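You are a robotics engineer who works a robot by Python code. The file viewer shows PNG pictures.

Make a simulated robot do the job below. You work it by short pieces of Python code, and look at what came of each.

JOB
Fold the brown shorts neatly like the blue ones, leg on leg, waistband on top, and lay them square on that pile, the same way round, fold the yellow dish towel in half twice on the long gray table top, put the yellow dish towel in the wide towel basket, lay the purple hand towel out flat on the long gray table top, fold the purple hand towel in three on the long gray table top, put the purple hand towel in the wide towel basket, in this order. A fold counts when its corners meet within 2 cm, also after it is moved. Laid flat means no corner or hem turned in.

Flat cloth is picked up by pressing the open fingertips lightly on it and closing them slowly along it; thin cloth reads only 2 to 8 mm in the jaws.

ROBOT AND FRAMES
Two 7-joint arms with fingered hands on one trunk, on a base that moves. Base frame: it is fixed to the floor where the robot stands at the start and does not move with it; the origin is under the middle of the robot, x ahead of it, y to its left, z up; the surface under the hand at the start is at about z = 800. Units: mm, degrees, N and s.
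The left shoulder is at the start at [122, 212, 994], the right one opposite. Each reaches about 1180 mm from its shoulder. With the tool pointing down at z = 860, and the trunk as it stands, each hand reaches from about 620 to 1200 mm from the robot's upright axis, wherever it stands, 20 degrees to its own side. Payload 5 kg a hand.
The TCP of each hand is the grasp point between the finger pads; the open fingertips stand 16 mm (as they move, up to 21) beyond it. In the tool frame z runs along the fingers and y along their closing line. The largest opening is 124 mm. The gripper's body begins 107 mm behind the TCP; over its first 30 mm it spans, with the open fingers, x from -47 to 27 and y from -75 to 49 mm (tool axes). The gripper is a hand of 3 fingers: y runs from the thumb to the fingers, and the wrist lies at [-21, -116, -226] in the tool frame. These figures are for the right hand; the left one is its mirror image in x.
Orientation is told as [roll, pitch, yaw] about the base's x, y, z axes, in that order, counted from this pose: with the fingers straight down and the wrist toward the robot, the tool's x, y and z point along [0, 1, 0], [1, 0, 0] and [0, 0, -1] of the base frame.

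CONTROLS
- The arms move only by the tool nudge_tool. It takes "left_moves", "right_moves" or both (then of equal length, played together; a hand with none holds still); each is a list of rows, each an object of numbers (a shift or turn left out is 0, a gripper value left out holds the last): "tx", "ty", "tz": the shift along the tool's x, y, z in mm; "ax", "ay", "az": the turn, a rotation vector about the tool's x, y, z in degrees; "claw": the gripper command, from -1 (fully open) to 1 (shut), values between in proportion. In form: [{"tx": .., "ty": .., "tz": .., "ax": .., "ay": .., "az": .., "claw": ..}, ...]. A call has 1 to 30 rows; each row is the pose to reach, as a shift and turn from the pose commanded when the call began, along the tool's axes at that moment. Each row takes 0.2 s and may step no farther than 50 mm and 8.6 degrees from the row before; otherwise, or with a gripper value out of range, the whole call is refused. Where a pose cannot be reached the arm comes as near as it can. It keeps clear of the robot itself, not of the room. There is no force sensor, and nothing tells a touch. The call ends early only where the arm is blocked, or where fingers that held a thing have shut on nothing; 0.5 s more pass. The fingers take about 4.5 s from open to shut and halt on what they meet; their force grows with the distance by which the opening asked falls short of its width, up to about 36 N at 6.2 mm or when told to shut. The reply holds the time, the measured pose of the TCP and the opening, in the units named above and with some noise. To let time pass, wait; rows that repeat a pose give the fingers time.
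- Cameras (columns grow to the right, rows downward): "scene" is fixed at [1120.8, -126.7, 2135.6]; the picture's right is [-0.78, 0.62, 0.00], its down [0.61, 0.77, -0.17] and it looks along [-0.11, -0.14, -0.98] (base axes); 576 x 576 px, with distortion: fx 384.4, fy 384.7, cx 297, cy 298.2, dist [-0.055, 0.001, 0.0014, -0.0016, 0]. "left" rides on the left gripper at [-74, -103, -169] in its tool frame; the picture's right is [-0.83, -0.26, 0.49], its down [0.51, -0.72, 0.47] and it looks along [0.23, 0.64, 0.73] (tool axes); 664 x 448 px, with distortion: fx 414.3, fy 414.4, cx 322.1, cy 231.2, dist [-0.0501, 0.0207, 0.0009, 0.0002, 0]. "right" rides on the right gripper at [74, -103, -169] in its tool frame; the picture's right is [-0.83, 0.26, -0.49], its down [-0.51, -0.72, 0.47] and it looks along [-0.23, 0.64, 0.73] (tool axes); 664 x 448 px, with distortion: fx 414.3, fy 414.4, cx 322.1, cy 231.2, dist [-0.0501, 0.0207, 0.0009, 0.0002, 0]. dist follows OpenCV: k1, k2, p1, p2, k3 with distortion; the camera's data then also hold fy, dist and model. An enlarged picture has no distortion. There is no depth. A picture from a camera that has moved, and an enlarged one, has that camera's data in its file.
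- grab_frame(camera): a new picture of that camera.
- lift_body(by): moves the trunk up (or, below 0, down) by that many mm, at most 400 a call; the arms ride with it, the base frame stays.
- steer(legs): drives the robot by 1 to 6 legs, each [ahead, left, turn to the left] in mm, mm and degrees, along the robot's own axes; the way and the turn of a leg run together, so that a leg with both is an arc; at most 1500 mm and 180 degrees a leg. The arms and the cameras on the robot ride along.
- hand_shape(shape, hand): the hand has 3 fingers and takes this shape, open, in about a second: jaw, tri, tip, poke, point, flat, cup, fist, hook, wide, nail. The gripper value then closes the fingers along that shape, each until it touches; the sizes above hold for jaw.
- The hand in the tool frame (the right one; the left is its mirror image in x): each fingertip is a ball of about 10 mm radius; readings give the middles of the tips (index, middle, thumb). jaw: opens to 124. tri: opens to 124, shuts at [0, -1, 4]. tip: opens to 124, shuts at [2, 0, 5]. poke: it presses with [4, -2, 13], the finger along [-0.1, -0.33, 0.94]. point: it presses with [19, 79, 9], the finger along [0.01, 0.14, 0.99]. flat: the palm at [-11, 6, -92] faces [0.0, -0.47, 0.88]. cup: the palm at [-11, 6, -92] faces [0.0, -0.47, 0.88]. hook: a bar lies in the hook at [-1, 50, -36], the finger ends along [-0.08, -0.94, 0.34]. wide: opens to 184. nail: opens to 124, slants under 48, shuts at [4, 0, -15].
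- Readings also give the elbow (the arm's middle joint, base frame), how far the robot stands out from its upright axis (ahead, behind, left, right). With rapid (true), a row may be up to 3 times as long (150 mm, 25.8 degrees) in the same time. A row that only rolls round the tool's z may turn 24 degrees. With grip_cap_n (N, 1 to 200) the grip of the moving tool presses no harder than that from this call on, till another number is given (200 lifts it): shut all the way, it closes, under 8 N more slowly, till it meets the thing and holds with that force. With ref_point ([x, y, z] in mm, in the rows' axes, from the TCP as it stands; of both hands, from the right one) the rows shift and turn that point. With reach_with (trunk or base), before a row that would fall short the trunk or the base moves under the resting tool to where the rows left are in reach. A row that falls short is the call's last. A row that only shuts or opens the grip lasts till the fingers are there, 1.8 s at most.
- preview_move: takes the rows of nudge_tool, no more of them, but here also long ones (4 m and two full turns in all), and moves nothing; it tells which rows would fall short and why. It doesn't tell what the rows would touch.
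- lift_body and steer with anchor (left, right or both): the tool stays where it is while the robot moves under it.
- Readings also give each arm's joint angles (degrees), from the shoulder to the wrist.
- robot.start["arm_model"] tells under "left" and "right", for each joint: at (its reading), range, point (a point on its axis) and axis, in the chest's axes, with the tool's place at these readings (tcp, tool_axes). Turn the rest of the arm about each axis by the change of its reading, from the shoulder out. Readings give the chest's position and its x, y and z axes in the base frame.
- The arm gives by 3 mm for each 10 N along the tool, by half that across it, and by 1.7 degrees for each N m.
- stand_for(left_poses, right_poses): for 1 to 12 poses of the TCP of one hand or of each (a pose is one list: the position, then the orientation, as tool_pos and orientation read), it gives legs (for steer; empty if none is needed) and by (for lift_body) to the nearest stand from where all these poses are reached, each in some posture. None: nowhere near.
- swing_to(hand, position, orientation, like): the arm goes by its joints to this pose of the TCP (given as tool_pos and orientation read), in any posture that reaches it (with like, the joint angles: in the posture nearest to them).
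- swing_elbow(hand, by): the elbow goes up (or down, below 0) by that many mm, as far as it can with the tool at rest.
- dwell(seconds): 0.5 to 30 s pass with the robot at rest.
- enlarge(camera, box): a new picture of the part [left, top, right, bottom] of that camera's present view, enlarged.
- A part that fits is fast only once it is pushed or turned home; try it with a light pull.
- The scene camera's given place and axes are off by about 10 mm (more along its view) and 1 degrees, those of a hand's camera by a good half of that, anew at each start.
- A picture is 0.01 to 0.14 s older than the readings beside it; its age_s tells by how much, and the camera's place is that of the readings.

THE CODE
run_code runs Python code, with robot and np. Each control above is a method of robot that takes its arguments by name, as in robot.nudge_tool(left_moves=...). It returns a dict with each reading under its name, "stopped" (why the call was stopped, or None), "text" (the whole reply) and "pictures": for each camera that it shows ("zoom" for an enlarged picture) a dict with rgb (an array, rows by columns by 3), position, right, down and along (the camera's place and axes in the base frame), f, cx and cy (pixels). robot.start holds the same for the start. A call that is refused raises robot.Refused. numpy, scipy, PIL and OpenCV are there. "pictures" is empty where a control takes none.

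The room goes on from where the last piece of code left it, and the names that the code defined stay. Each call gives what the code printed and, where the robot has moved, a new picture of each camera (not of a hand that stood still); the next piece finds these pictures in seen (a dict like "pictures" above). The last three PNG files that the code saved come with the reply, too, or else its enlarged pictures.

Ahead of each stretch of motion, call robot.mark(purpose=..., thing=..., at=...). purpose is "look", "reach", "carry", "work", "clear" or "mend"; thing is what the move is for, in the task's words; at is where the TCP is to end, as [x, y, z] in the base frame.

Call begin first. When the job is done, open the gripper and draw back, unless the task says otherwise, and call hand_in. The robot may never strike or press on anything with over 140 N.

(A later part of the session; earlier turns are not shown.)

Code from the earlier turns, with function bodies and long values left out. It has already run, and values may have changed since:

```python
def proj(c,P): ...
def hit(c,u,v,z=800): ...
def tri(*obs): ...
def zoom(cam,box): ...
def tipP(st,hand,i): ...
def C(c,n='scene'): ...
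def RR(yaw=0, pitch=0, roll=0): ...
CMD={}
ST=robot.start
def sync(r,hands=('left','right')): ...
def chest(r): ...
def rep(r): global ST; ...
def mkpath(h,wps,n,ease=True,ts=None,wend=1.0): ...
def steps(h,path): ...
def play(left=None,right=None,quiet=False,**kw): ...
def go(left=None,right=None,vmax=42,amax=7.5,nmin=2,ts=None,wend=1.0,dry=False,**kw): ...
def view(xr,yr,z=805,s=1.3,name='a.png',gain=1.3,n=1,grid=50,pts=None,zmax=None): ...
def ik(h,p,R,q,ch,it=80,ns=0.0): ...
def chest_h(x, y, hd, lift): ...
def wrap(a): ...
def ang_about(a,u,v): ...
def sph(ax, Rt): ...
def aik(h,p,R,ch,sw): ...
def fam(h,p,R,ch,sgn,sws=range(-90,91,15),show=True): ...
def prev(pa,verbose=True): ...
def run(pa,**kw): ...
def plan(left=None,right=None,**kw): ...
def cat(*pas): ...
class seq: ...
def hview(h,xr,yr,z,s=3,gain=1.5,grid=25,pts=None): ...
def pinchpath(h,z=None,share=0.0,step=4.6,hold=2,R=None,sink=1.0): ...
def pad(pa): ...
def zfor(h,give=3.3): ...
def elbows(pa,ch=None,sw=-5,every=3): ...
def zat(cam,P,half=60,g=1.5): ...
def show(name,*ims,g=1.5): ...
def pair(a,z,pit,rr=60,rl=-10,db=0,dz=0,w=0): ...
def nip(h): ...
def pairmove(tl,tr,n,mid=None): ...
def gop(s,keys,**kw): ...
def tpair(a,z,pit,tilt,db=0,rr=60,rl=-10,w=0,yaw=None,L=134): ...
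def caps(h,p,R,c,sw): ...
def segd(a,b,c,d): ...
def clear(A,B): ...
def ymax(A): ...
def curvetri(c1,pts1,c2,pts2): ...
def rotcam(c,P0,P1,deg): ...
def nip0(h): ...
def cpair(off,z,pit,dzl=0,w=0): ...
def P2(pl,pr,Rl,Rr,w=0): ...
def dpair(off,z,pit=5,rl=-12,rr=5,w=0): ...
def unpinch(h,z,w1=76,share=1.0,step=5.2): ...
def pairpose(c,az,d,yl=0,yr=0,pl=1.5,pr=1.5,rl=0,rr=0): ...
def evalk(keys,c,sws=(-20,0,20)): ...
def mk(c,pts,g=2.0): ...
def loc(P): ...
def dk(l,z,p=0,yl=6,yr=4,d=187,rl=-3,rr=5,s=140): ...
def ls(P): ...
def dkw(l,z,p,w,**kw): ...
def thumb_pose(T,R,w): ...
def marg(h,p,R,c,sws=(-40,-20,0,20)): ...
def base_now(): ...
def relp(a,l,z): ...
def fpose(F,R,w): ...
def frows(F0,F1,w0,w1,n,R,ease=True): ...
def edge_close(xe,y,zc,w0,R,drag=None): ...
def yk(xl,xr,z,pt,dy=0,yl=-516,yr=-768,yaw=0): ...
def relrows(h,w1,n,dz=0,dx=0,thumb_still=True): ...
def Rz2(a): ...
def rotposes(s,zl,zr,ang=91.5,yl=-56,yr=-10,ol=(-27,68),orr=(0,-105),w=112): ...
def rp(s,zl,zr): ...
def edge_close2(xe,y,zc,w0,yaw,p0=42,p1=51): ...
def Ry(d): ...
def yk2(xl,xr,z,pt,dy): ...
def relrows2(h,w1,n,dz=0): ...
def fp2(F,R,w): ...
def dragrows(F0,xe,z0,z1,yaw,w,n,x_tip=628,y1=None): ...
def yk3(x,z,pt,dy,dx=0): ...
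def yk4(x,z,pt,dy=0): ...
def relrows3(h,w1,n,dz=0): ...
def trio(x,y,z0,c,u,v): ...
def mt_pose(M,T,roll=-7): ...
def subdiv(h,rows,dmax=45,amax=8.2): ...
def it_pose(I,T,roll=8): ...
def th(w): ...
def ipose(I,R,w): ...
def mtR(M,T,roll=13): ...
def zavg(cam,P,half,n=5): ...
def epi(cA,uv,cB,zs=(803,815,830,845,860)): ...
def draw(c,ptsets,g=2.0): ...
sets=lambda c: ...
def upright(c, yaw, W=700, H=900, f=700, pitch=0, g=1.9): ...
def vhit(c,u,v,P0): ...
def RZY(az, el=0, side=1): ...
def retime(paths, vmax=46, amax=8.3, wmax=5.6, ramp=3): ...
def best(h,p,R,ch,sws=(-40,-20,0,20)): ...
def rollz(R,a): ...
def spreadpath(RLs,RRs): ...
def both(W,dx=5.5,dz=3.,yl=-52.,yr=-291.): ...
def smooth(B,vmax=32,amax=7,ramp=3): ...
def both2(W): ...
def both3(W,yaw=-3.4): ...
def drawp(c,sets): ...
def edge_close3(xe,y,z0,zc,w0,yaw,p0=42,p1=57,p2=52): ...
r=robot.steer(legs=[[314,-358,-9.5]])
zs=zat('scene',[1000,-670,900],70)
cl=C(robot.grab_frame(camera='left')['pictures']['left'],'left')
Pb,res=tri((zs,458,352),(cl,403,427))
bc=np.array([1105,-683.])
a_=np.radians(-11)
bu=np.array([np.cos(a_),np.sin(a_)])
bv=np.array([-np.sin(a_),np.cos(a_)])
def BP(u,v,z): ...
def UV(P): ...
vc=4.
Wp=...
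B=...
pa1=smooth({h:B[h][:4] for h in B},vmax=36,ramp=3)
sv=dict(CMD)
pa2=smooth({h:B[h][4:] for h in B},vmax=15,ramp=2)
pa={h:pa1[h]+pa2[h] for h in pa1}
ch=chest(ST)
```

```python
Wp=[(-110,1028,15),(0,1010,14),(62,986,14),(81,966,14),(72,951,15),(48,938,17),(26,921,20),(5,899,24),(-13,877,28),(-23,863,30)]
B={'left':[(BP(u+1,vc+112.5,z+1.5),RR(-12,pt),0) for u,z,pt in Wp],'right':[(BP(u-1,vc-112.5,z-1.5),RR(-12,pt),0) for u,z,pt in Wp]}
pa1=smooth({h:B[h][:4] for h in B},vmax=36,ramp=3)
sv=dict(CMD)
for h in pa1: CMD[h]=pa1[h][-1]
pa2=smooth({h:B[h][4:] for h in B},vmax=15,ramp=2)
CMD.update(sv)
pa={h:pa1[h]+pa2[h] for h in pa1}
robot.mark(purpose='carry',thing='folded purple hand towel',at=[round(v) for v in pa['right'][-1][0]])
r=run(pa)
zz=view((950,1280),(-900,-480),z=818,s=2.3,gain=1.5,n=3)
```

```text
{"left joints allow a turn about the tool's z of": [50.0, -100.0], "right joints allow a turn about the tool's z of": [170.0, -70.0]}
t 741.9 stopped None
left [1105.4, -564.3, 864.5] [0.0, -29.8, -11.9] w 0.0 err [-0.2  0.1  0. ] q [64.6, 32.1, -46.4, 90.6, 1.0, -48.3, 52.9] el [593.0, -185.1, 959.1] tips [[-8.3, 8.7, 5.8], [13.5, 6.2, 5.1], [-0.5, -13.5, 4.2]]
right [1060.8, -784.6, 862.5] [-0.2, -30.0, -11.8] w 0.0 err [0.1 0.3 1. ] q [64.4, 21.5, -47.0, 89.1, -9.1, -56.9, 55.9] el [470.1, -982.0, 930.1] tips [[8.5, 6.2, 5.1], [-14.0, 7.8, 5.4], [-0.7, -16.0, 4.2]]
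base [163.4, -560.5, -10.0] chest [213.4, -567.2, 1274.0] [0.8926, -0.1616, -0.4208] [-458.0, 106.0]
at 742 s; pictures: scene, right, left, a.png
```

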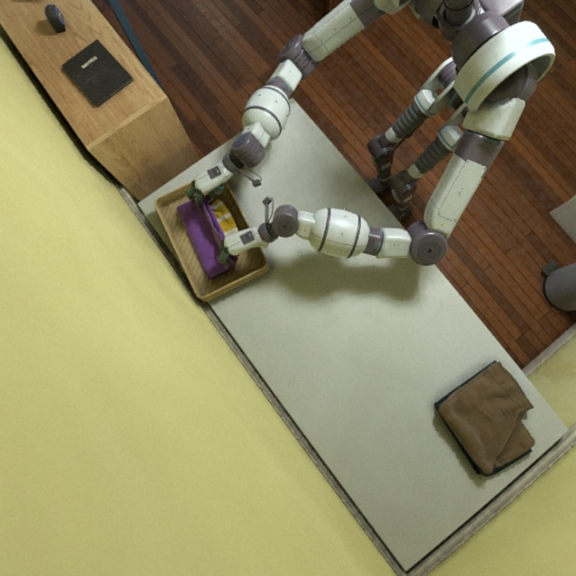

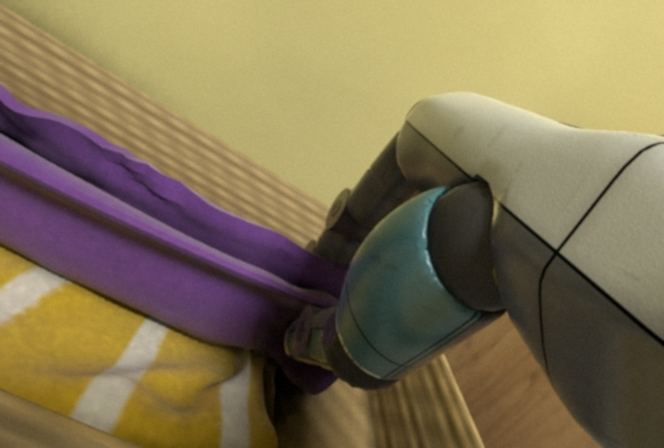

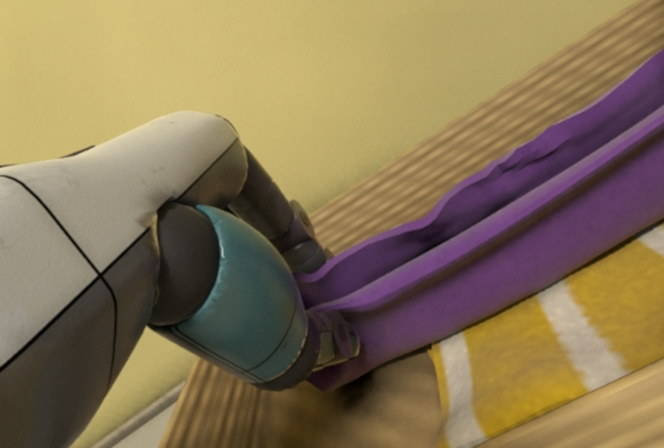

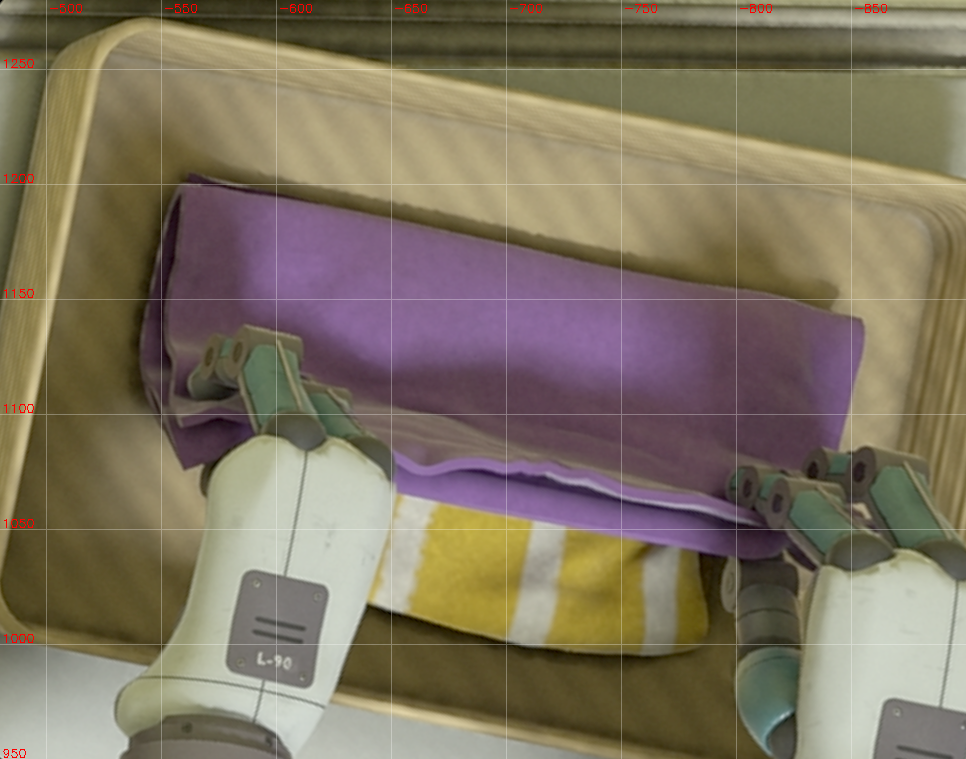

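```python
rows={}
key=[(0,0,5.5,29.5),(0,0.5,11,28.5),(-1,1,16.5,26.5),(-4,1,22,23.5),(-9,0,27.5,20),(-16,-1,33,16),(-23,-2,37,12.5),(-28,-1,39,10),(-30,8,40,9),(-30,30,41,9),(-32,65,42,11),(-38,105,42,14),(-46,140,42,17),(-52,160,42,19)]
for h in ('left','right'):
    p,R,_=CMD[h];F=p+R@np.array([0,10,4.8]);o=[]
    for du,dz,w,pt in key: o.append(fpose(F+np.r_[bu*du,dz],RR(-12,pt),w))
    rows[h]=o
for p,R,w in rows['right'][:10]:
    out=[]
    for y_,z_,rad in [(-(w/2+10.5),3.5,10),(-(26+0.38*w),-15,14),(-(40+0.28*w),-45,16),(-(45+0.1*w),-75,25)]:
        P=p+R@np.array([0,y_,z_]);u_=UV(P)[0]-5.5;z2=P[2]-3
        out.append((int(u_),int(z2),int(np.hypot(max(0,u_+132) if u_>-132 else min(0,u_+138),max(0,z2-867))-rad)))
    print(round(w),out)
```

```text
6 [(-41, 847, 80), (-63, 856, 54), (-90, 875, 26), (-108, 900, 15)]
11 [(-46, 845, 75), (-68, 855, 50), (-93, 875, 23), (-110, 900, 14)]
16 [(-53, 844, 68), (-73, 855, 44), (-97, 876, 19), (-113, 902, 15)]
22 [(-61, 844, 60), (-81, 856, 36), (-103, 879, 14), (-116, 906, 17)]
28 [(-73, 844, 49), (-90, 857, 27), (-111, 881, 9), (-121, 909, 19)]
33 [(-86, 844, 35), (-102, 859, 15), (-121, 885, 5), (-128, 914, 22)]
37 [(-97, 846, 24), (-112, 861, 5), (-129, 888, 6), (-134, 918, 26)]
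39 [(-105, 849, 16), (-119, 865, -1), (-134, 893, 10), (-137, 923, 31)]
40 [(-108, 859, 13), (-121, 875, 0), (-136, 903, 20), (-138, 933, 41)]
41 [(-109, 881, 16), (-122, 897, 18), (-137, 925, 42), (-139, 955, 63)]
at 742 s; pictures: none, as the robot has not moved
```

```python
key=[(0,0,5.5,29.5),(0,0.5,11,28),(-1,1,16.5,25.5),(-3,1,22,22),(-8,0,27.5,18),(-14,0,32,13.5),(-19,0,34,10),(-21,3,35,8),(-21,14,36,7),(-21,38,38,8),(-24,72,40,10),(-32,110,42,13),(-42,142,42,16),(-48,160,42,18)]
for h in ('left','right'):
    p,R,_=CMD[h];F=p+R@np.array([0,10,4.8]);o=[]
    for du,dz,w,pt in key: o.append(fpose(F+np.r_[bu*du,dz],RR(-12,pt),w))
    rows[h]=o
for p,R,w in rows['right'][3:10]:
    out=[]
    for y_,z_,rad in [(-(w/2+10.5),3.5,10),(-(26+0.38*w),-15,14),(-(40+0.28*w),-45,16),(-(45+0.1*w),-75,25)]:
        P=p+R@np.array([0,y_,z_]);u_=UV(P)[0]-5.5;z2=P[2]-3
        out.append((int(u_),int(z2),int(np.hypot(max(0,u_+132) if u_>-132 else min(0,u_+138),max(0,z2-867))-rad)))
    print(round(w),out)
robot.mark(purpose='clear',thing='folded purple hand towel',at=[round(v) for v in rows['right'][-1][0]])
r=run(rows)
zz=view((950,1280),(-900,-480),z=822,s=2.3,gain=1.5,n=3)
```

```text
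22 [(-61, 845, 60), (-80, 857, 37), (-102, 881, 16), (-114, 908, 20)]
28 [(-72, 845, 49), (-89, 859, 28), (-109, 884, 12), (-119, 913, 22)]
32 [(-83, 848, 38), (-99, 863, 18), (-116, 890, 11), (-123, 919, 28)]
34 [(-91, 851, 30), (-105, 867, 12), (-121, 895, 14), (-125, 924, 33)]
35 [(-94, 855, 27), (-108, 872, 10), (-122, 900, 19), (-125, 930, 39)]
36 [(-95, 867, 26), (-109, 884, 15), (-123, 913, 31), (-125, 943, 51)]
38 [(-97, 890, 31), (-111, 907, 31), (-125, 935, 52), (-127, 965, 73)]
{"left joints allow a turn about the tool's z of": [210.0, -70.0], "right joints allow a turn about the tool's z of": [80.0, -220.0]}
t 745.6 stopped None
left [1038.2, -550.7, 1021.0] [0.2, -18.2, -12.1] w 40.2 err [-0.8  0.4  0.7] q [76.2, 37.9, -45.3, 105.6, 24.2, -74.3, 45.4] el [635.0, -149.9, 1038.0] tips [[-8.0, 30.0, 5.4], [16.3, 30.3, 5.2], [1.5, -31.1, 3.3]]
right [994.1, -771.5, 1018.0] [-0.1, -18.0, -12.1] w 41.6 err [-0.   0.1  0.7] q [74.3, 23.7, -43.6, 103.9, 11.9, -84.3, 46.6] el [515.0, -1009.2, 993.1] tips [[7.7, 30.1, 5.4], [-15.4, 29.6, 5.1], [-0.6, -32.7, 3.0]]
base [163.4, -560.5, -10.0] chest [213.6, -567.4, 1273.5] [0.8922, -0.1616, -0.4217] [-458.0, 106.0]
at 746 s; pictures: scene, right, left, a.png
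```

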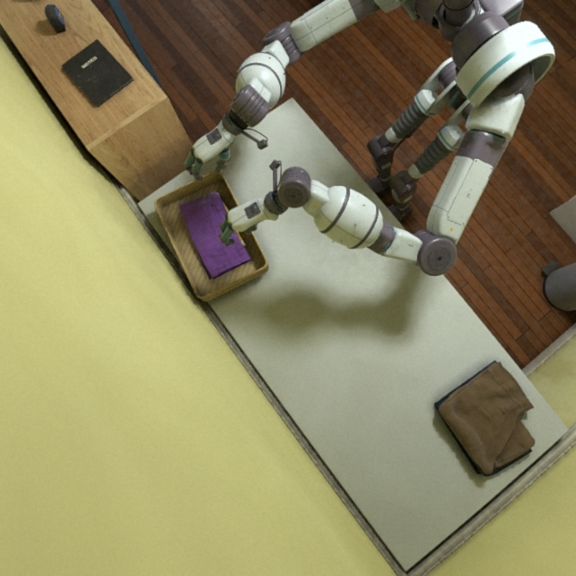

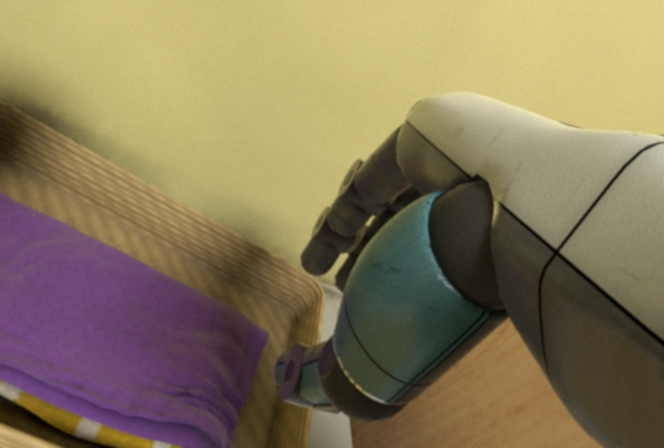

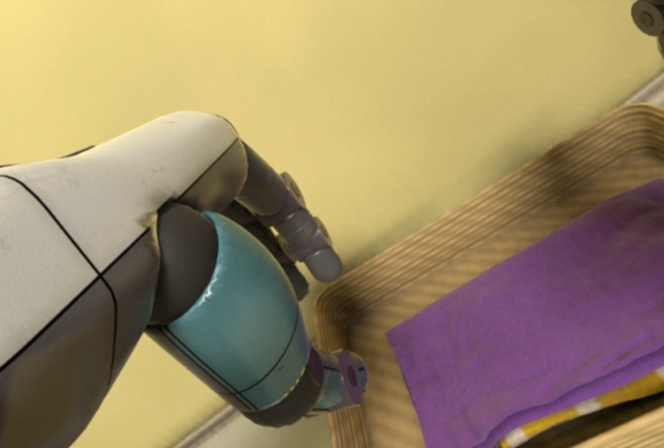

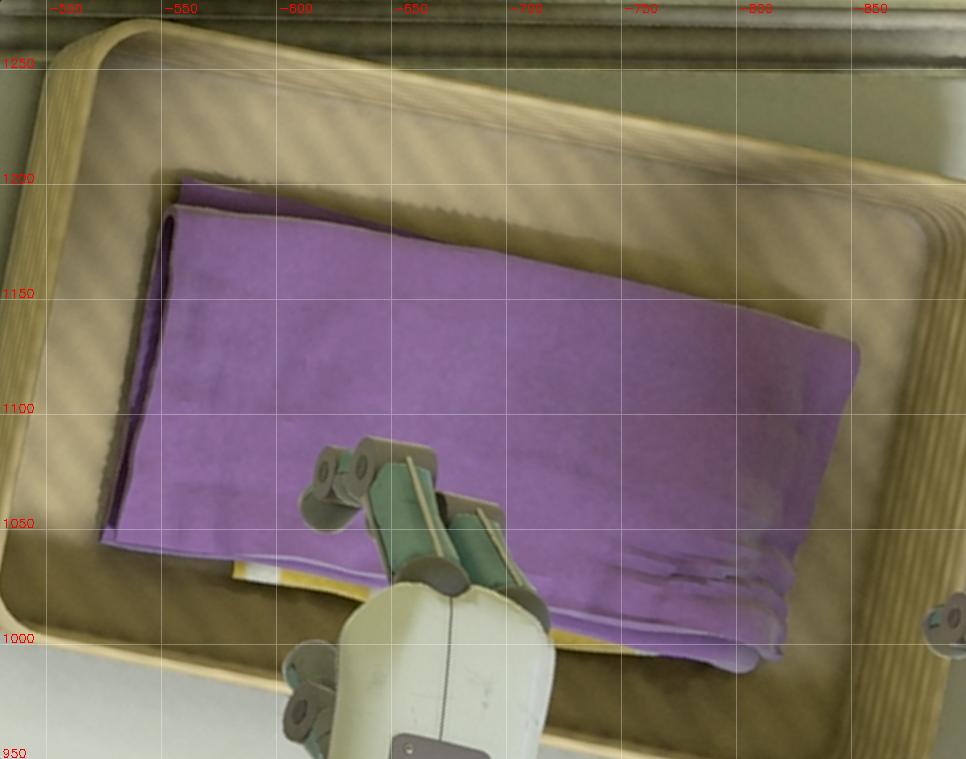

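```python
K={'FL':[1192,-556,818],'NL':[1047,-528,820],'NR':[992,-812,820],'FR':[1130,-848,820]}
Z={k:zavg('scene',P,9,5) for k,P in K.items()}
show('a.png',Z['FL'],Z['NL'],g=1.7);show('b.png',Z['FR'],Z['NR'],g=1.7)
zl=zavg('left',K['FL'],40,3);zr=zavg('right',K['FR'],40,3);show('c.png',zl,zr,g=1.7)
print(zl['position'],zr['position'])
```

```text
[ 872.34 -589.68 1156.05] [ 855.88 -671.25 1152.02]
at 746 s; pictures: a.png, b.png, c.png
```

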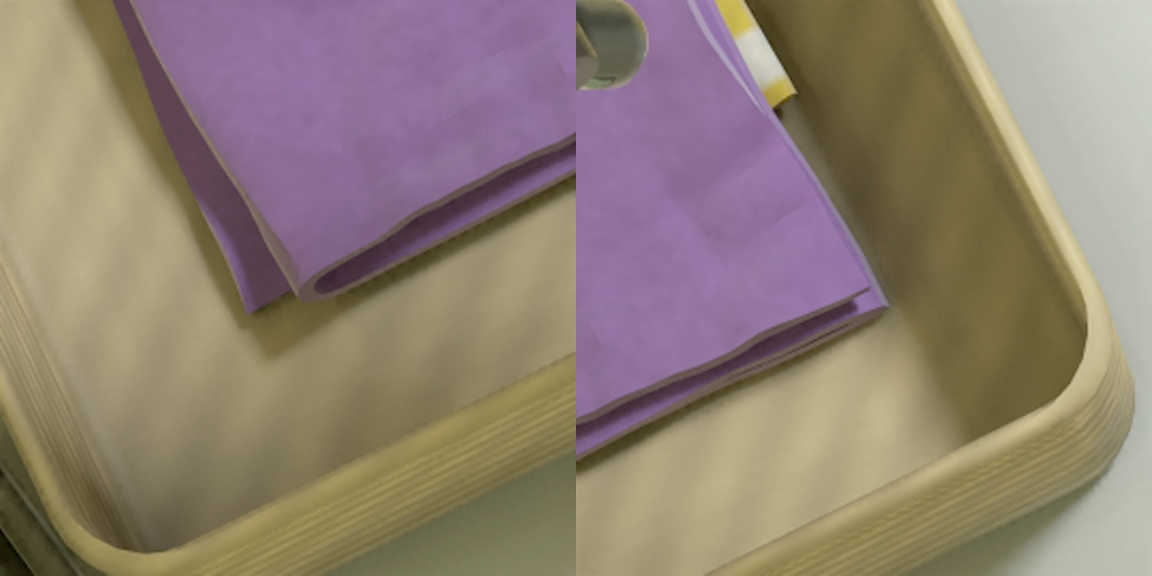

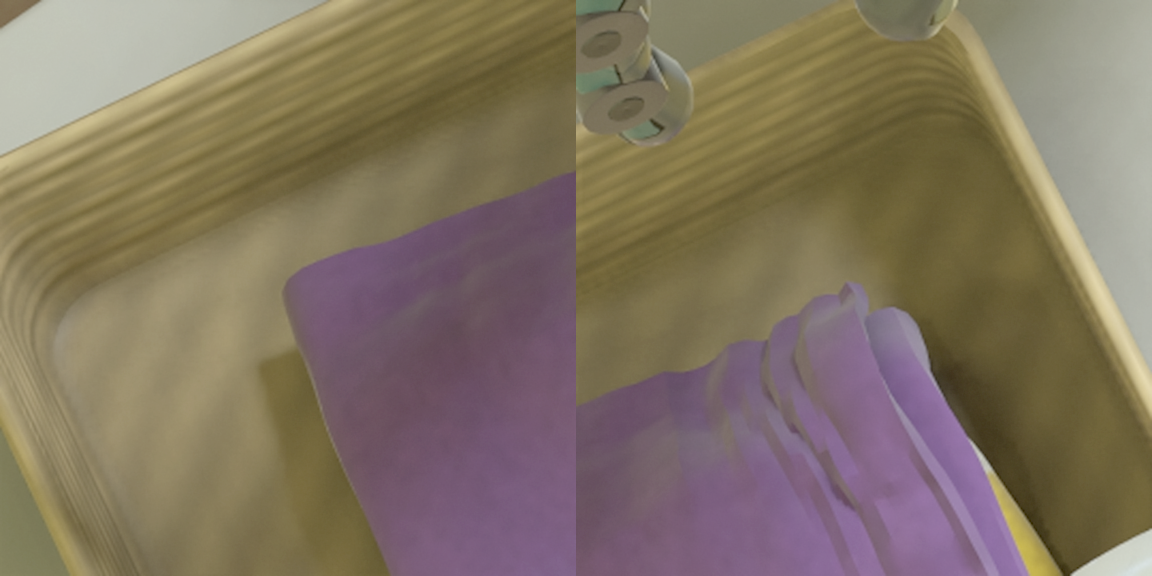

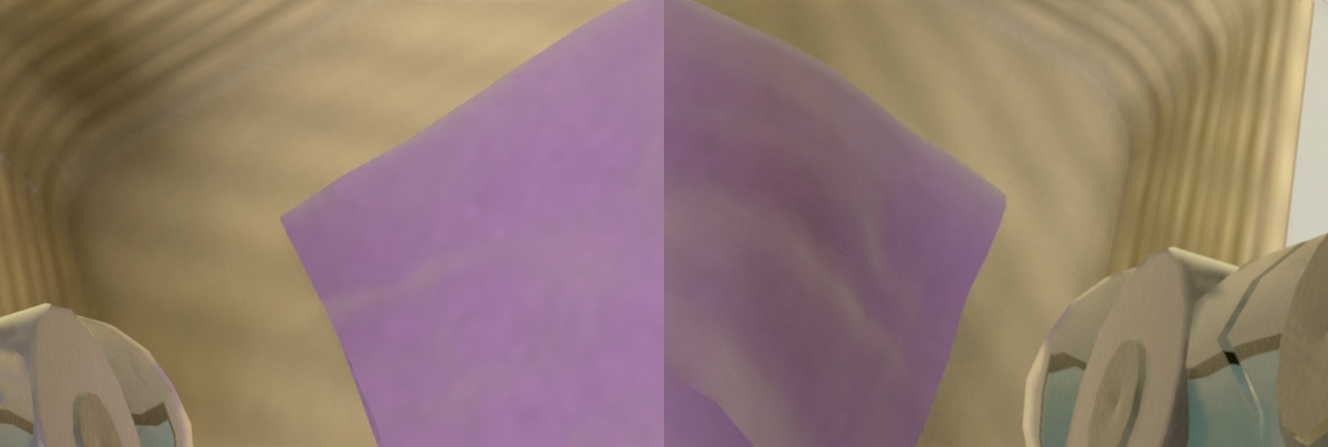

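```python
z=Z['FL']
Pc,res=tri((z,308,287),(zl,282,218));print('crease top FL',Pc,res)
for zb in (810,812,815): 
    b=hit(z,250,311,zb)
    for zc in (818,822,826):
        c=hit(z,304,295,zc);print(zb,zc,UV(b),UV(c),np.linalg.norm((b-c)[:2]).round(1),np.linalg.norm(b-c).round(1))
print('shadow',UV(hit(z,270,357,808)),UV(hit(z,241,325,808)))
z=Z['NL'];print('NL',UV(hit(z,868-576,290,822)),UV(hit(z,887-576,308,814)))
z=Z['NR'];print('NR',UV(hit(z,852-576,286,828)),UV(hit(z,897-576,312,817)))
z=Z['FR'];print('FR',tri((z,290,282),(zr,1004-664,197)),UV(hit(z,287,288,824)),'shadow',UV(hit(z,260,365,808)))
# on the table, before the move: heights of the same features
```

```text
crease top FL [1186.71 -550.79  833.67] [0.7, 0.7]
810 818 [ 73.4 136.3] [ 58.9 141.3] 15.4 17.3
810 822 [ 73.4 136.3] [ 58.4 142.5] 16.2 20.2
810 826 [ 73.4 136.3] [ 58.  143.8] 17.2 23.5
812 818 [ 73.2 136.9] [ 58.9 141.3] 14.9 16.1
812 822 [ 73.2 136.9] [ 58.4 142.5] 15.8 18.7
812 826 [ 73.2 136.9] [ 58.  143.8] 16.7 21.8
815 818 [ 72.8 137.8] [ 58.9 141.3] 14.3 14.7
815 822 [ 72.8 137.8] [ 58.4 142.5] 15.1 16.7
815 826 [ 72.8 137.8] [ 58.  143.8] 16.0 19.4
shadow [ 74.2 148.5] [ 77.1 137.8]
NL [-87.5 139.9] [-89.7 143.7]
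NR [ -82.6 -150.5] [ -89.8 -144.6]
FR (array([1128.  , -844.89,  831.09]), [2.2, 2.2]) [  56.1 -159.7] shadow [  72.6 -152.6]
at 746 s; pictures: none, as the robot has not moved
```

```python
def zbox(cam,box,n=3):
    zs_=[C(zoom(cam,box),cam) for _ in range(n)];z=dict(zs_[0]);z['rgb']=np.mean([a['rgb'] for a in zs_],0).astype(np.uint8);return z
zr2=zbox('right',[90,300,300,448]);zl2=zbox('left',[380,300,600,448])
show('a.png',zl2,zr2,g=1.8)
print(proj(zr2,BP(-82.6,-150.5,828)),proj(zr2,BP(-82.6,-143,843)),proj(zr2,BP(-89.8,-144.6,817)))
```

```text
[448.98 480.74] [449.25 448.08] [404.04 516.07]
at 746 s; pictures: a.png
```

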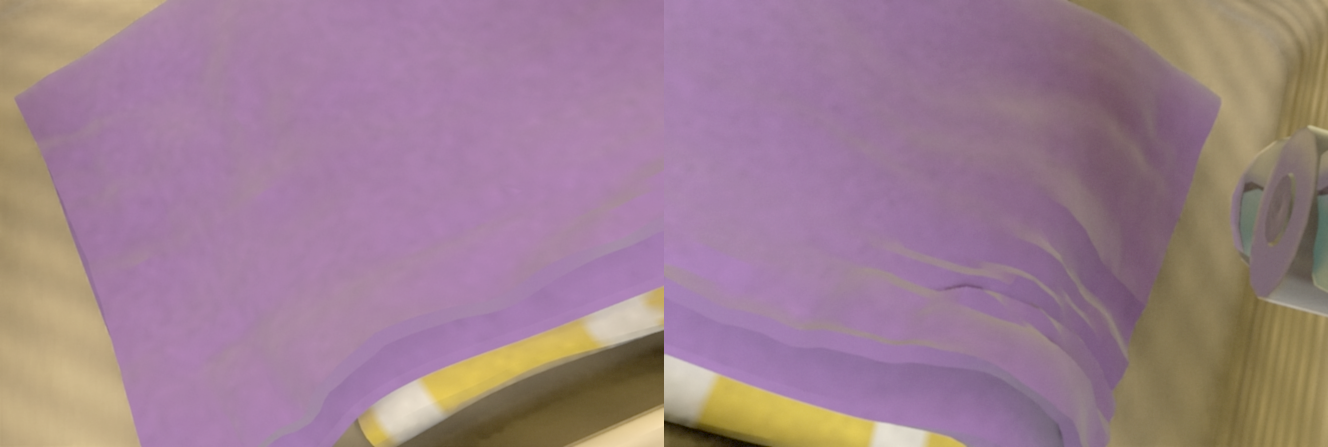

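```python
def campix(h,p,R,P):
    sg=1 if h=='right' else -1
    c=p+R@np.array([74*sg,-103,-169.]);ri=R@np.array([-0.83,0.26*sg,-0.49*sg]);dn=R@np.array([-0.51*sg,-0.72,0.47]);al=R@np.array([-0.23*sg,0.64,0.73])
    d=np.array(P)-c;return c,np.array([322+414*(d@ri)/(d@al),231+414*(d@dn)/(d@al)])
ch=chest(ST);FR=BP(50,-156,815);NRp=BP(-88,-148,815)
print(ch if not isinstance(ch,dict) else '')
for p in [(1100,-960,1170),(1130,-950,1160),(1080,-990,1180)]:
  for yaw,pt,ro in [(45,-10,10),(60,-10,5),(75,-10,0),(45,-20,15),(60,-20,10),(30,-10,20),(80,0,5)]:
    R=RR(yaw,pt,ro);c,uv=campix('right',np.array(p,float),R,FR);_,uv2=campix('right',np.array(p,float),R,NRp)
    d=UV(c)-UV(FR);m=marg('right',p,R,ch,(-20,0,20))
    print(p,(yaw,pt,ro),c.round(),'obl u,v',np.degrees(np.arctan(d/(c[2]-815))).round(),uv.round(),uv2.round(),m)
```

```text
(array([ 213.6, -567.4, 1273.5]), array([[ 0.89,  0.18,  0.41],
       [-0.16,  0.98, -0.08],
       [-0.42,  0.  ,  0.91]]))
(1100, -960, 1170) (45, -10, 10) [1020. -979. 1364.] obl u,v [ -8. -15.] [230. 295.] [115. 307.] []
(1100, -960, 1170) (60, -10, 5) [1013. -992. 1360.] obl u,v [ -8. -17.] [234. 285.] [124. 263.] []
(1100, -960, 1170) (75, -10, 0) [ 1010. -1010.  1354.] obl u,v [ -9. -19.] [237. 281.] [141. 230.] []
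(1100, -960, 1170) (45, -20, 15) [1056. -965. 1377.] obl u,v [ -5. -13.] [267. 261.] [162. 276.] []
(1100, -960, 1170) (60, -20, 10) [1045. -969. 1374.] obl u,v [ -6. -14.] [272. 251.] [169. 234.] []
(1100, -960, 1170) (30, -10, 20) [1034. -985. 1369.] obl u,v [ -6. -15.] [247. 322.] [143. 371.] []
(1100, -960, 1170) (80, 0, 5) [ 1024. -1051.  1345.] obl u,v [ -6. -23.] [240. 339.] [146. 286.] []
(1130, -950, 1160) (45, -10, 10) [1050. -969. 1354.] obl u,v [ -5. -14.] [211. 308.] [ 89. 321.] []
(1130, -950, 1160) (60, -10, 5) [1043. -982. 1350.] obl u,v [ -6. -16.] [212. 291.] [ 96. 269.] []
(1130, -950, 1160) (75, -10, 0) [ 1040. -1000.  1344.] obl u,v [ -6. -18.] [215. 281.] [113. 227.] []
(1130, -950, 1160) (45, -20, 15) [1086. -955. 1367.] obl u,v [ -2. -12.] [249. 275.] [139. 291.] []
(1130, -950, 1160) (60, -20, 10) [1075. -959. 1364.] obl u,v [ -3. -12.] [252. 259.] [143. 242.] []
(1130, -950, 1160) (30, -10, 20) [1064. -975. 1359.] obl u,v [ -4. -14.] [233. 341.] [123. 394.] []
(1130, -950, 1160) (80, 0, 5) [ 1054. -1041.  1335.] obl u,v [ -3. -22.] [218. 338.] [119. 283.] []
(1080, -990, 1180) (45, -10, 10) [ 1000. -1009.  1374.] obl u,v [ -9. -18.] [235. 273.] [127. 282.] []
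(1080, -990, 1180) (60, -10, 5) [  993. -1022.  1370.] obl u,v [-10. -20.] [245. 265.] [142. 243.] []
(1080, -990, 1180) (75, -10, 0) [  990. -1040.  1364.] obl u,v [-10. -22.] [253. 266.] [162. 217.] []
(1080, -990, 1180) (45, -20, 15) [1036. -995. 1387.] obl u,v [ -6. -16.] [272. 239.] [171. 252.] []
(1080, -990, 1180) (60, -20, 10) [1025. -999. 1384.] obl u,v [ -7. -17.] [283. 232.] [184. 214.] []
(1080, -990, 1180) (30, -10, 20) [ 1014. -1015.  1379.] obl u,v [ -8. -18.] [245. 299.] [146. 344.] []
(1080, -990, 1180) (80, 0, 5) [ 1004. -1081.  1355.] obl u,v [ -8. -25.] [257. 325.] [168. 275.] []
at 746 s; pictures: none, as the robot has not moved
```

```python
for p in [(1000,-970,1150),(1030,-940,1140),(970,-980,1160)]:
  for yaw,pt,ro in [(20,0,15),(30,0,15),(45,0,10),(60,0,5),(30,-10,20),(10,5,25),(45,10,10)]:
    R=RR(yaw,pt,ro);c,uv=campix('right',np.array(p,float),R,FR);_,uv2=campix('right',np.array(p,float),R,NRp)
    d=UV(c)-UV(FR);m=marg('right',p,R,ch,(-20,0,20))
    print(p,(yaw,pt,ro),c.round(),'obl u,v',np.degrees(np.arctan(d/(c[2]-815))).round(),uv.round(),uv2.round(),m)
```

```text
(1000, -970, 1150) (20, 0, 15) [ 894. -979. 1332.] obl u,v [-21. -19.] [242. 302.] [143. 359.] [(-20, 43, -71), (0, 46, -60), (20, 27, -49)]
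(1000, -970, 1150) (30, 0, 15) [ 897. -997. 1332.] obl u,v [-21. -20.] [264. 304.] [162. 343.] [(-20, 39, -75), (0, 44, -65), (20, 23, -56)]
(1000, -970, 1150) (45, 0, 10) [  896. -1012.  1329.] obl u,v [-20. -22.] [277. 304.] [171. 313.] [(-20, 34, -80), (0, 40, -71), (20, 20, -64)]
(1000, -970, 1150) (60, 0, 5) [  897. -1030.  1325.] obl u,v [-20. -24.] [286. 313.] [184. 293.] [(-20, 28, -86), (0, 37, -77), (20, 18, -70)]
(1000, -970, 1150) (30, -10, 20) [ 934. -995. 1349.] obl u,v [-17. -19.] [299. 268.] [205. 309.] [(-20, 28, -86), (0, 37, -77), (20, 24, -70)]
(1000, -970, 1150) (10, 5, 25) [ 884. -995. 1325.] obl u,v [-22. -21.] [252. 348.] [163. 429.] [(-20, 52, -62), (0, 48, -50), (20, 25, -40)]
(1000, -970, 1150) (45, 10, 10) [  875. -1033.  1309.] obl u,v [-23. -25.] [257. 350.] [146. 360.] [(-20, 42, -72), (0, 33, -63), (20, 11, -56)]
(1030, -940, 1140) (20, 0, 15) [ 924. -949. 1322.] obl u,v [-19. -15.] [244. 329.] [138. 394.] [(-20, 44, -70), (0, 48, -59), (20, 29, -49)]
(1030, -940, 1140) (30, 0, 15) [ 927. -967. 1322.] obl u,v [-19. -17.] [262. 330.] [152. 375.] [(-20, 40, -74), (0, 45, -64), (20, 24, -56)]
(1030, -940, 1140) (45, 0, 10) [ 926. -982. 1319.] obl u,v [-18. -19.] [268. 328.] [154. 340.] [(-20, 35, -79), (0, 41, -71), (20, 21, -64)]
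(1030, -940, 1140) (60, 0, 5) [  927. -1000.  1315.] obl u,v [-18. -21.] [271. 333.] [161. 313.] [(-20, 30, -84), (0, 37, -77), (20, 18, -71)]
(1030, -940, 1140) (30, -10, 20) [ 964. -965. 1339.] obl u,v [-14. -16.] [298. 294.] [198. 340.] [(-20, 30, -84), (0, 37, -77), (20, 24, -70)]
(1030, -940, 1140) (10, 5, 25) [ 914. -965. 1315.] obl u,v [-20. -17.] [260. 374.] [166. 466.] [(-20, 53, -61), (0, 49, -49), (20, 27, -39)]
(1030, -940, 1140) (45, 10, 10) [  905. -1003.  1299.] obl u,v [-21. -22.] [249. 374.] [126. 389.] [(-20, 43, -71), (0, 34, -62), (20, 12, -56)]
(970, -980, 1160) (20, 0, 15) [ 864. -989. 1342.] obl u,v [-23. -20.] [250. 287.] [157. 339.] [(-20, 42, -72), (0, 44, -60), (20, 25, -49)]
(970, -980, 1160) (30, 0, 15) [  867. -1007.  1342.] obl u,v [-23. -22.] [275. 291.] [179. 326.] [(-20, 38, -76), (0, 44, -64), (20, 24, -55)]
(970, -980, 1160) (45, 0, 10) [  866. -1022.  1339.] obl u,v [-23. -23.] [291. 295.] [192. 302.] [(-20, 33, -81), (0, 40, -71), (20, 20, -62)]
(970, -980, 1160) (60, 0, 5) [  867. -1040.  1335.] obl u,v [-22. -25.] [301. 308.] [206. 288.] [(-20, 28, -86), (0, 38, -76), (20, 18, -69)]
(970, -980, 1160) (30, -10, 20) [  904. -1005.  1359.] obl u,v [-19. -20.] [309. 253.] [220. 292.] [(-20, 28, -86), (0, 38, -76), (20, 24, -68)]
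(970, -980, 1160) (10, 5, 25) [  854. -1005.  1335.] obl u,v [-24. -22.] [257. 332.] [174. 405.] [(-20, 51, -63), (0, 46, -50), (20, 22, -39)]
(970, -980, 1160) (45, 10, 10) [  845. -1043.  1319.] obl u,v [-25. -26.] [271. 341.] [167. 349.] [(-20, 41, -73), (0, 33, -62), (20, 11, -55)]
at 746 s; pictures: none, as the robot has not moved
```

```python
pa=smooth({'right':[([996,-850,1100],RR(2,12,6),42),([1000,-970,1152],RR(24,2,15),42)]},vmax=42,ramp=2);print(len(pa['right']))
for p,R,w in pa['right'][::2]+[pa['right'][-1]]:
    c_=caps('right',p,R,ch,-20);print(p.round(),c_['seg'][1][0].round(),c_['seg'][1][1].round())
robot.mark(purpose='look',thing='hidden corner of the purple hand towel',at=[1000,-970,1152])
r=run(pa)
za=zavg('right',BP(40,-152,818),32,4);zb=zavg('right',BP(-60,-150,818),32,4);show('a.png',zb,za,g=1.7)
```

```text
8
[ 994. -783. 1033.] [  523. -1097.  1122.] [ 816. -778. 1215.]
[ 996. -837. 1090.] [  495. -1138.  1162.] [ 833. -877. 1282.]
[ 997. -894. 1125.] [  483. -1156.  1196.] [ 866. -975. 1327.]
[ 999. -954. 1149.] [  492. -1153.  1229.] [  908. -1069.  1356.]
[1000. -970. 1152.] [  498. -1149.  1236.] [  920. -1092.  1360.]
{"right joints allow a turn about the tool's z of": [150.0, -60.0]}
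t 747.9 stopped None
left [1038.6, -550.6, 1020.8] [-0.1, -18.1, -12.0] w 40.2 err [-0.4  0.5  0.5] q [76.1, 37.8, -45.2, 105.4, 24.4, -74.2, 45.4] el [635.1, -151.0, 1037.9] tips [[-8.0, 30.0, 5.4], [16.3, 30.3, 5.2], [1.5, -31.1, 3.3]]
right [1000.0, -968.5, 1153.1] [14.9, -2.3, 24.1] w 41.8 err [0.  1.5 1.1] q [92.0, 32.0, -27.8, 69.9, 72.5, -89.6, -8.7] el [538.8, -1083.8, 1133.0] tips [[7.7, 30.1, 5.4], [-15.4, 29.6, 5.1], [-0.6, -32.7, 3.0]]
base [163.4, -560.4, -10.0] chest [213.3, -567.1, 1273.7] [0.8924, -0.1616, -0.4213] [-458.0, 106.0]
at 748 s; pictures: scene, right, a.png
```

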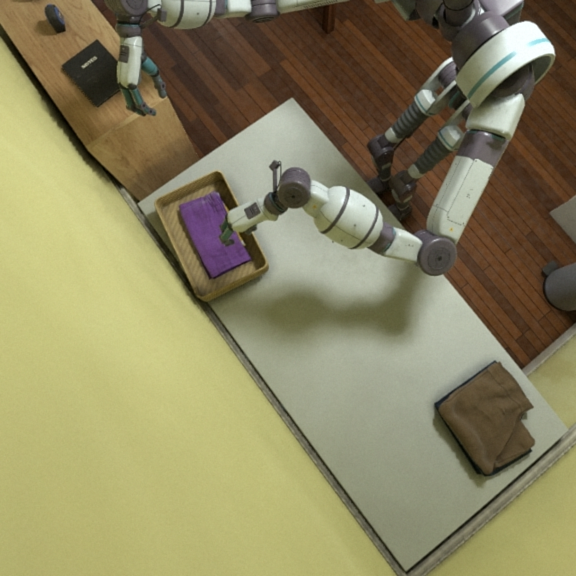

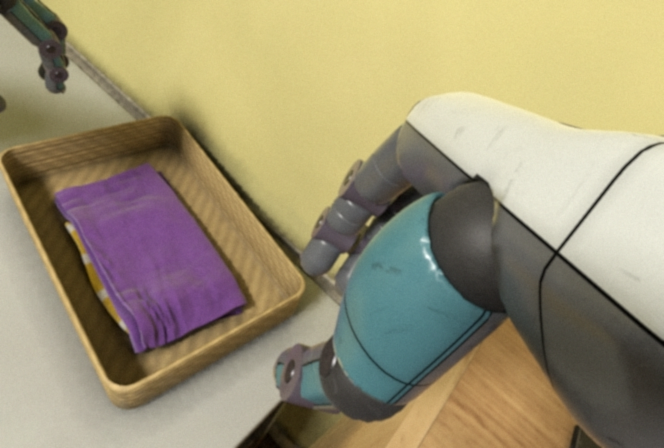

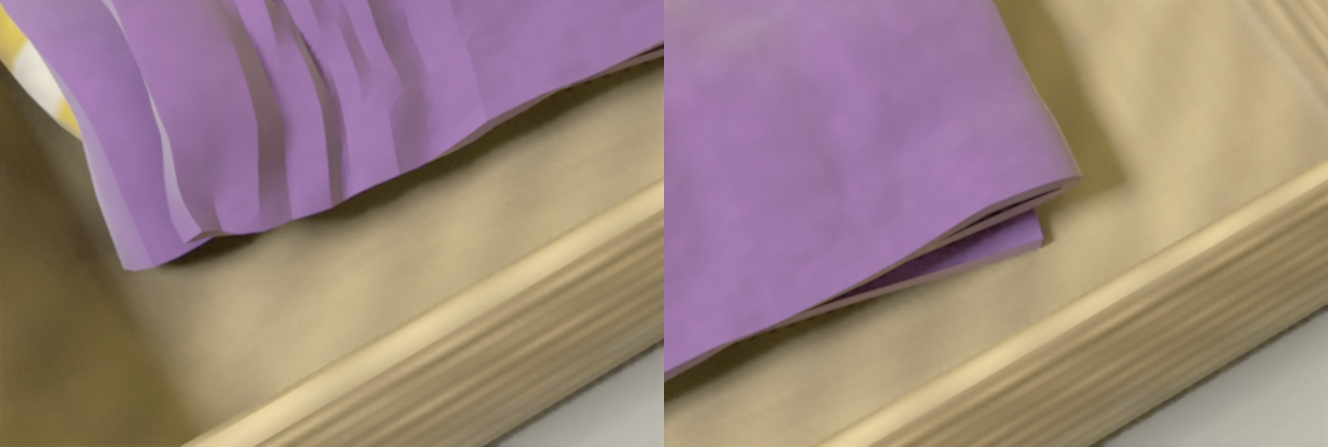

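```python
Pc,res=tri((za,417,178),(Z['FR'],287,288));print('FR crease',UV(Pc),Pc[2].round(1),res)
for zb_ in (810,812,814): print(' bottom',zb_,UV(hit(za,378,243,zb_)))
Pt,res=tri((zb,186,240),(Z['NR'],852-576,286));print('NR top',UV(Pt),Pt[2].round(1),res)
Pk,res=tri((zb,125,267),(Z['NR'],897-576,312));print('NR crease',UV(Pk),Pk[2].round(1),res)
zc_=zavg('right',BP(60,140,822),22,4);zd=zavg('right',BP(-85,140,822),22,4);show('a.png',zd,zc_,g=1.7)
ze=zavg('right',BP(-10,0,830),110,4);show('b.png',ze,g=1.6)
```

```text
FR crease [  55.  -156.1] 830.3 [0.4, 0.4]
 bottom 810 [  48.4 -156.6]
 bottom 812 [  47.6 -157.3]
 bottom 814 [  46.8 -158. ]
NR top [ -83.9 -146.3] 835.4 [1.3, 1.3]
NR crease [ -91.8 -140.8] 823.6 [2.0, 2.0]
at 748 s; pictures: a.png, b.png
```

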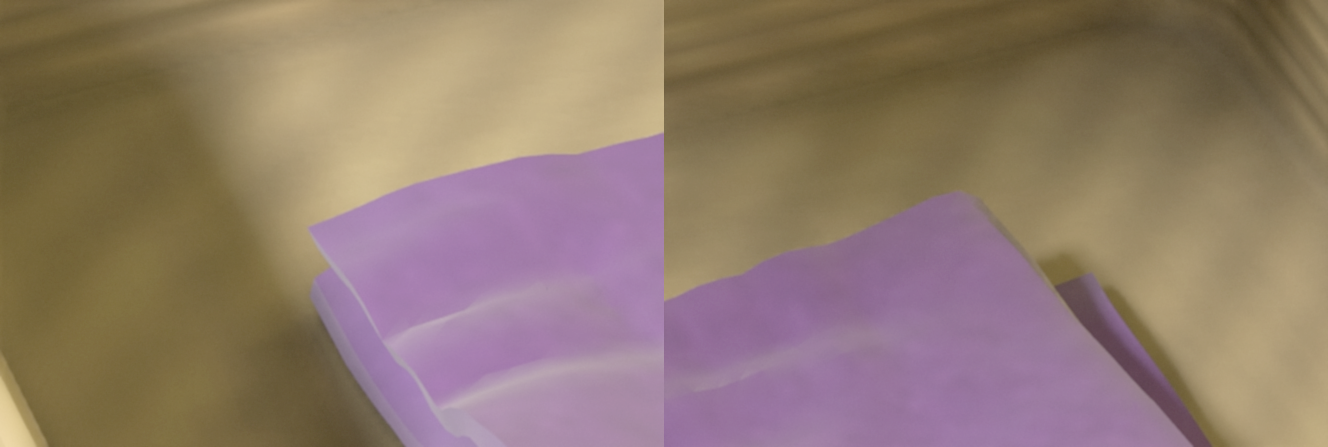

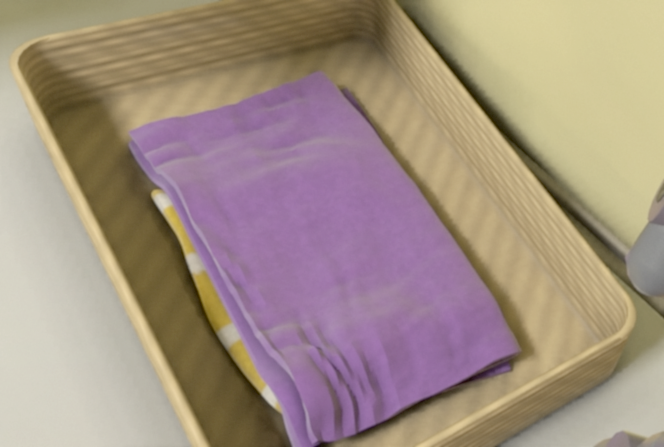

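```python
for nm,a,b in [('FL bottom',(Z['FL'],250,311),(zc_,427,273)),('FL crease top',(Z['FL'],310,284),(zc_,298,192)),('FL crease apex',(Z['FL'],301,295),(zc_,312,199)),('NL top',(Z['NL'],292,290),(zd,310,229)),('NL crease',(Z['NL'],311,308),(zd,315,283))]:
    P,res=tri(a,b);print(nm,UV(P),P[2].round(1),res)
zf=zavg('scene',BP(-10,140,820),26,6);show('a.png',zf,g=1.7)
```

```text
FL bottom [ 73.2 136.3] 809.8 [0.3, 0.3]
FL crease top [ 54.9 142.9] 829.0 [0.2, 0.2]
FL crease apex [ 58.  143.6] 825.9 [0.7, 0.7]
NL top [-87.9 140.1] 822.6 [0.4, 0.4]
NL crease [-89.6 142.2] 809.2 [0.1, 0.1]
at 748 s; pictures: a.png
```

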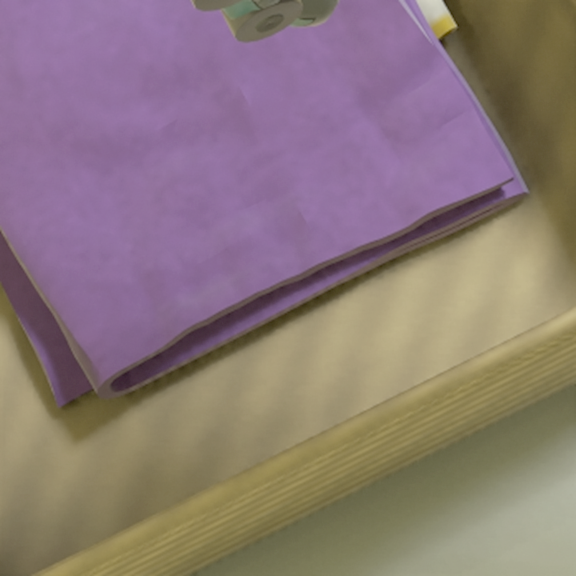

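```python
def tipR(P,R,w,loc): return (np.array(P,float)-R@np.array(loc),R,w)
off=np.array([2.5,3,0])
Rp=RR(-11,-7,16);wR=30;locM=[-16,wR/2+10,5]
P0=BP(14,-141,0)+off
def RP(du,z,dv=0): return tipR(np.r_[P0[:2]+bu*du+bv*dv,z],Rp,wR,locM)
hov=RP(0,850)
Lh=(BP(40,128,975)+off,RR(-11,8,-6),34)
B={'right':[([1030,-880,1105],RR(3,-2,15),38),(RP(-10,960)[0],RR(-9,-6,16),32),hov],'left':[(CMD['left'][0]*0.7+Lh[0]*0.3,RR(-12,15,-2),38),(CMD['left'][0]*0.25+Lh[0]*0.75,RR(-11,10,-5),35),Lh]}
pa=retime({h:mkpath(h,B[h],150,ease=False,ts=[0.3,0.7,1]) for h in B},vmax=40,amax=7,ramp=3);print(len(pa['right']))
for p,R,w in pa['right'][::2]+[pa['right'][-1],RP(32,819)]:
    c_=caps('right',p,R,ch,-20);print(p.round(),c_['seg'][1][0].round(),c_['seg'][1][1].round(),int(c_['mg']))
prev(pa)
```

```text
12
[1003. -959. 1149.] [  500. -1147.  1233.] [  920. -1078.  1358.] 44
[1020. -908. 1126.] [  515. -1132.  1217.] [  923. -1007.  1339.] 46
[1039. -856. 1081.] [  539. -1105.  1193.] [ 934. -936. 1298.] 46
[1056. -812. 1017.] [  557. -1074.  1162.] [ 951. -885. 1237.] 48
[1068. -801.  941.] [  563. -1053.  1128.] [ 963. -867. 1163.] 51
[1073. -802.  875.] [  562. -1039.  1100.] [ 970. -867. 1098.] 50
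[1074. -803.  862.] [  561. -1036.  1095.] [ 970. -867. 1085.] 50
[1105. -809.  831.] [  580. -1004.  1092.] [1002. -873. 1054.] 45
12 rows: every row is in reach
at 748 s; pictures: scene
```

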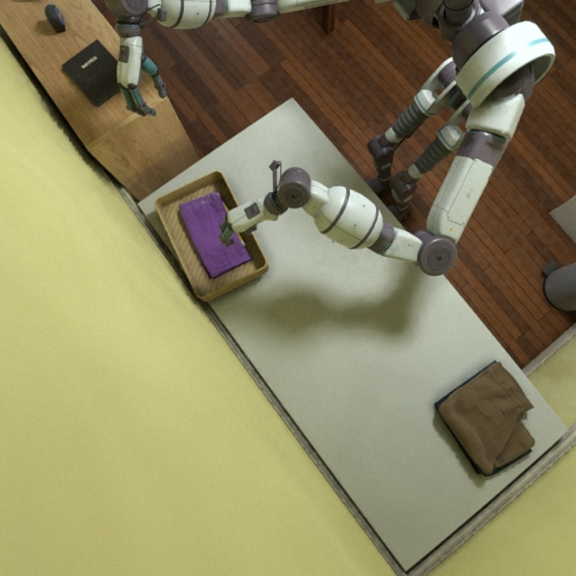

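```python
print({h:CMD[h][0].round() for h in CMD}, len(pa['right']))
robot.mark(purpose='mend',thing='far right corner of the purple hand towel',at=[round(v) for v in hov[0]])
r=run(pa)
zz=view((950,1280),(-900,-480),z=822,s=2.3,gain=1.5,n=3)
zr=zavg('right',BP(14,-141,818),70,2);show('b.png',zr,g=1.7)
print([UV(tipP(ST,'right',i)) for i in range(3)],[tipP(ST,'right',i)[2].round() for i in range(3)])
```

```text
{'left': array([1039., -551., 1020.]), 'right': array([1000., -970., 1152.])} 12
{"left joints allow a turn about the tool's z of": [80.0, -110.0], "right joints allow a turn about the tool's z of": [90.0, -80.0]}
t 750.8 stopped None
left [1170.8, -561.7, 975.4] [-5.9, -8.2, -11.0] w 32.9 err [-0.4  0.3  0.4] q [84.7, 27.2, -45.0, 73.1, 36.9, -65.1, 31.6] el [687.9, -238.9, 1066.9] tips [[-8.1, 27.3, 4.6], [16.1, 27.2, 5.5], [-0.7, -27.7, 4.0]]
right [1074.0, -802.1, 862.5] [16.1, 6.9, -10.7] w 28.7 err [0.2 0.7 0.3] q [77.8, 18.7, -40.8, 68.3, 40.5, -70.0, 34.9] el [547.9, -976.0, 1008.9] tips [[8.4, 19.9, 3.8], [-15.0, 23.3, 4.4], [0.6, -18.5, 2.0]]
base [163.4, -560.5, -10.0] chest [213.5, -567.4, 1273.6] [0.8923, -0.1616, -0.4215] [-458.0, 106.0]
[array([  11.8, -113.6]), array([  14.5, -135.9]), array([ -26.3, -121.8])] [np.float64(859.0), np.float64(851.0), np.float64(863.0)]
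at 751 s; pictures: scene, right, left, a.png, b.png
```

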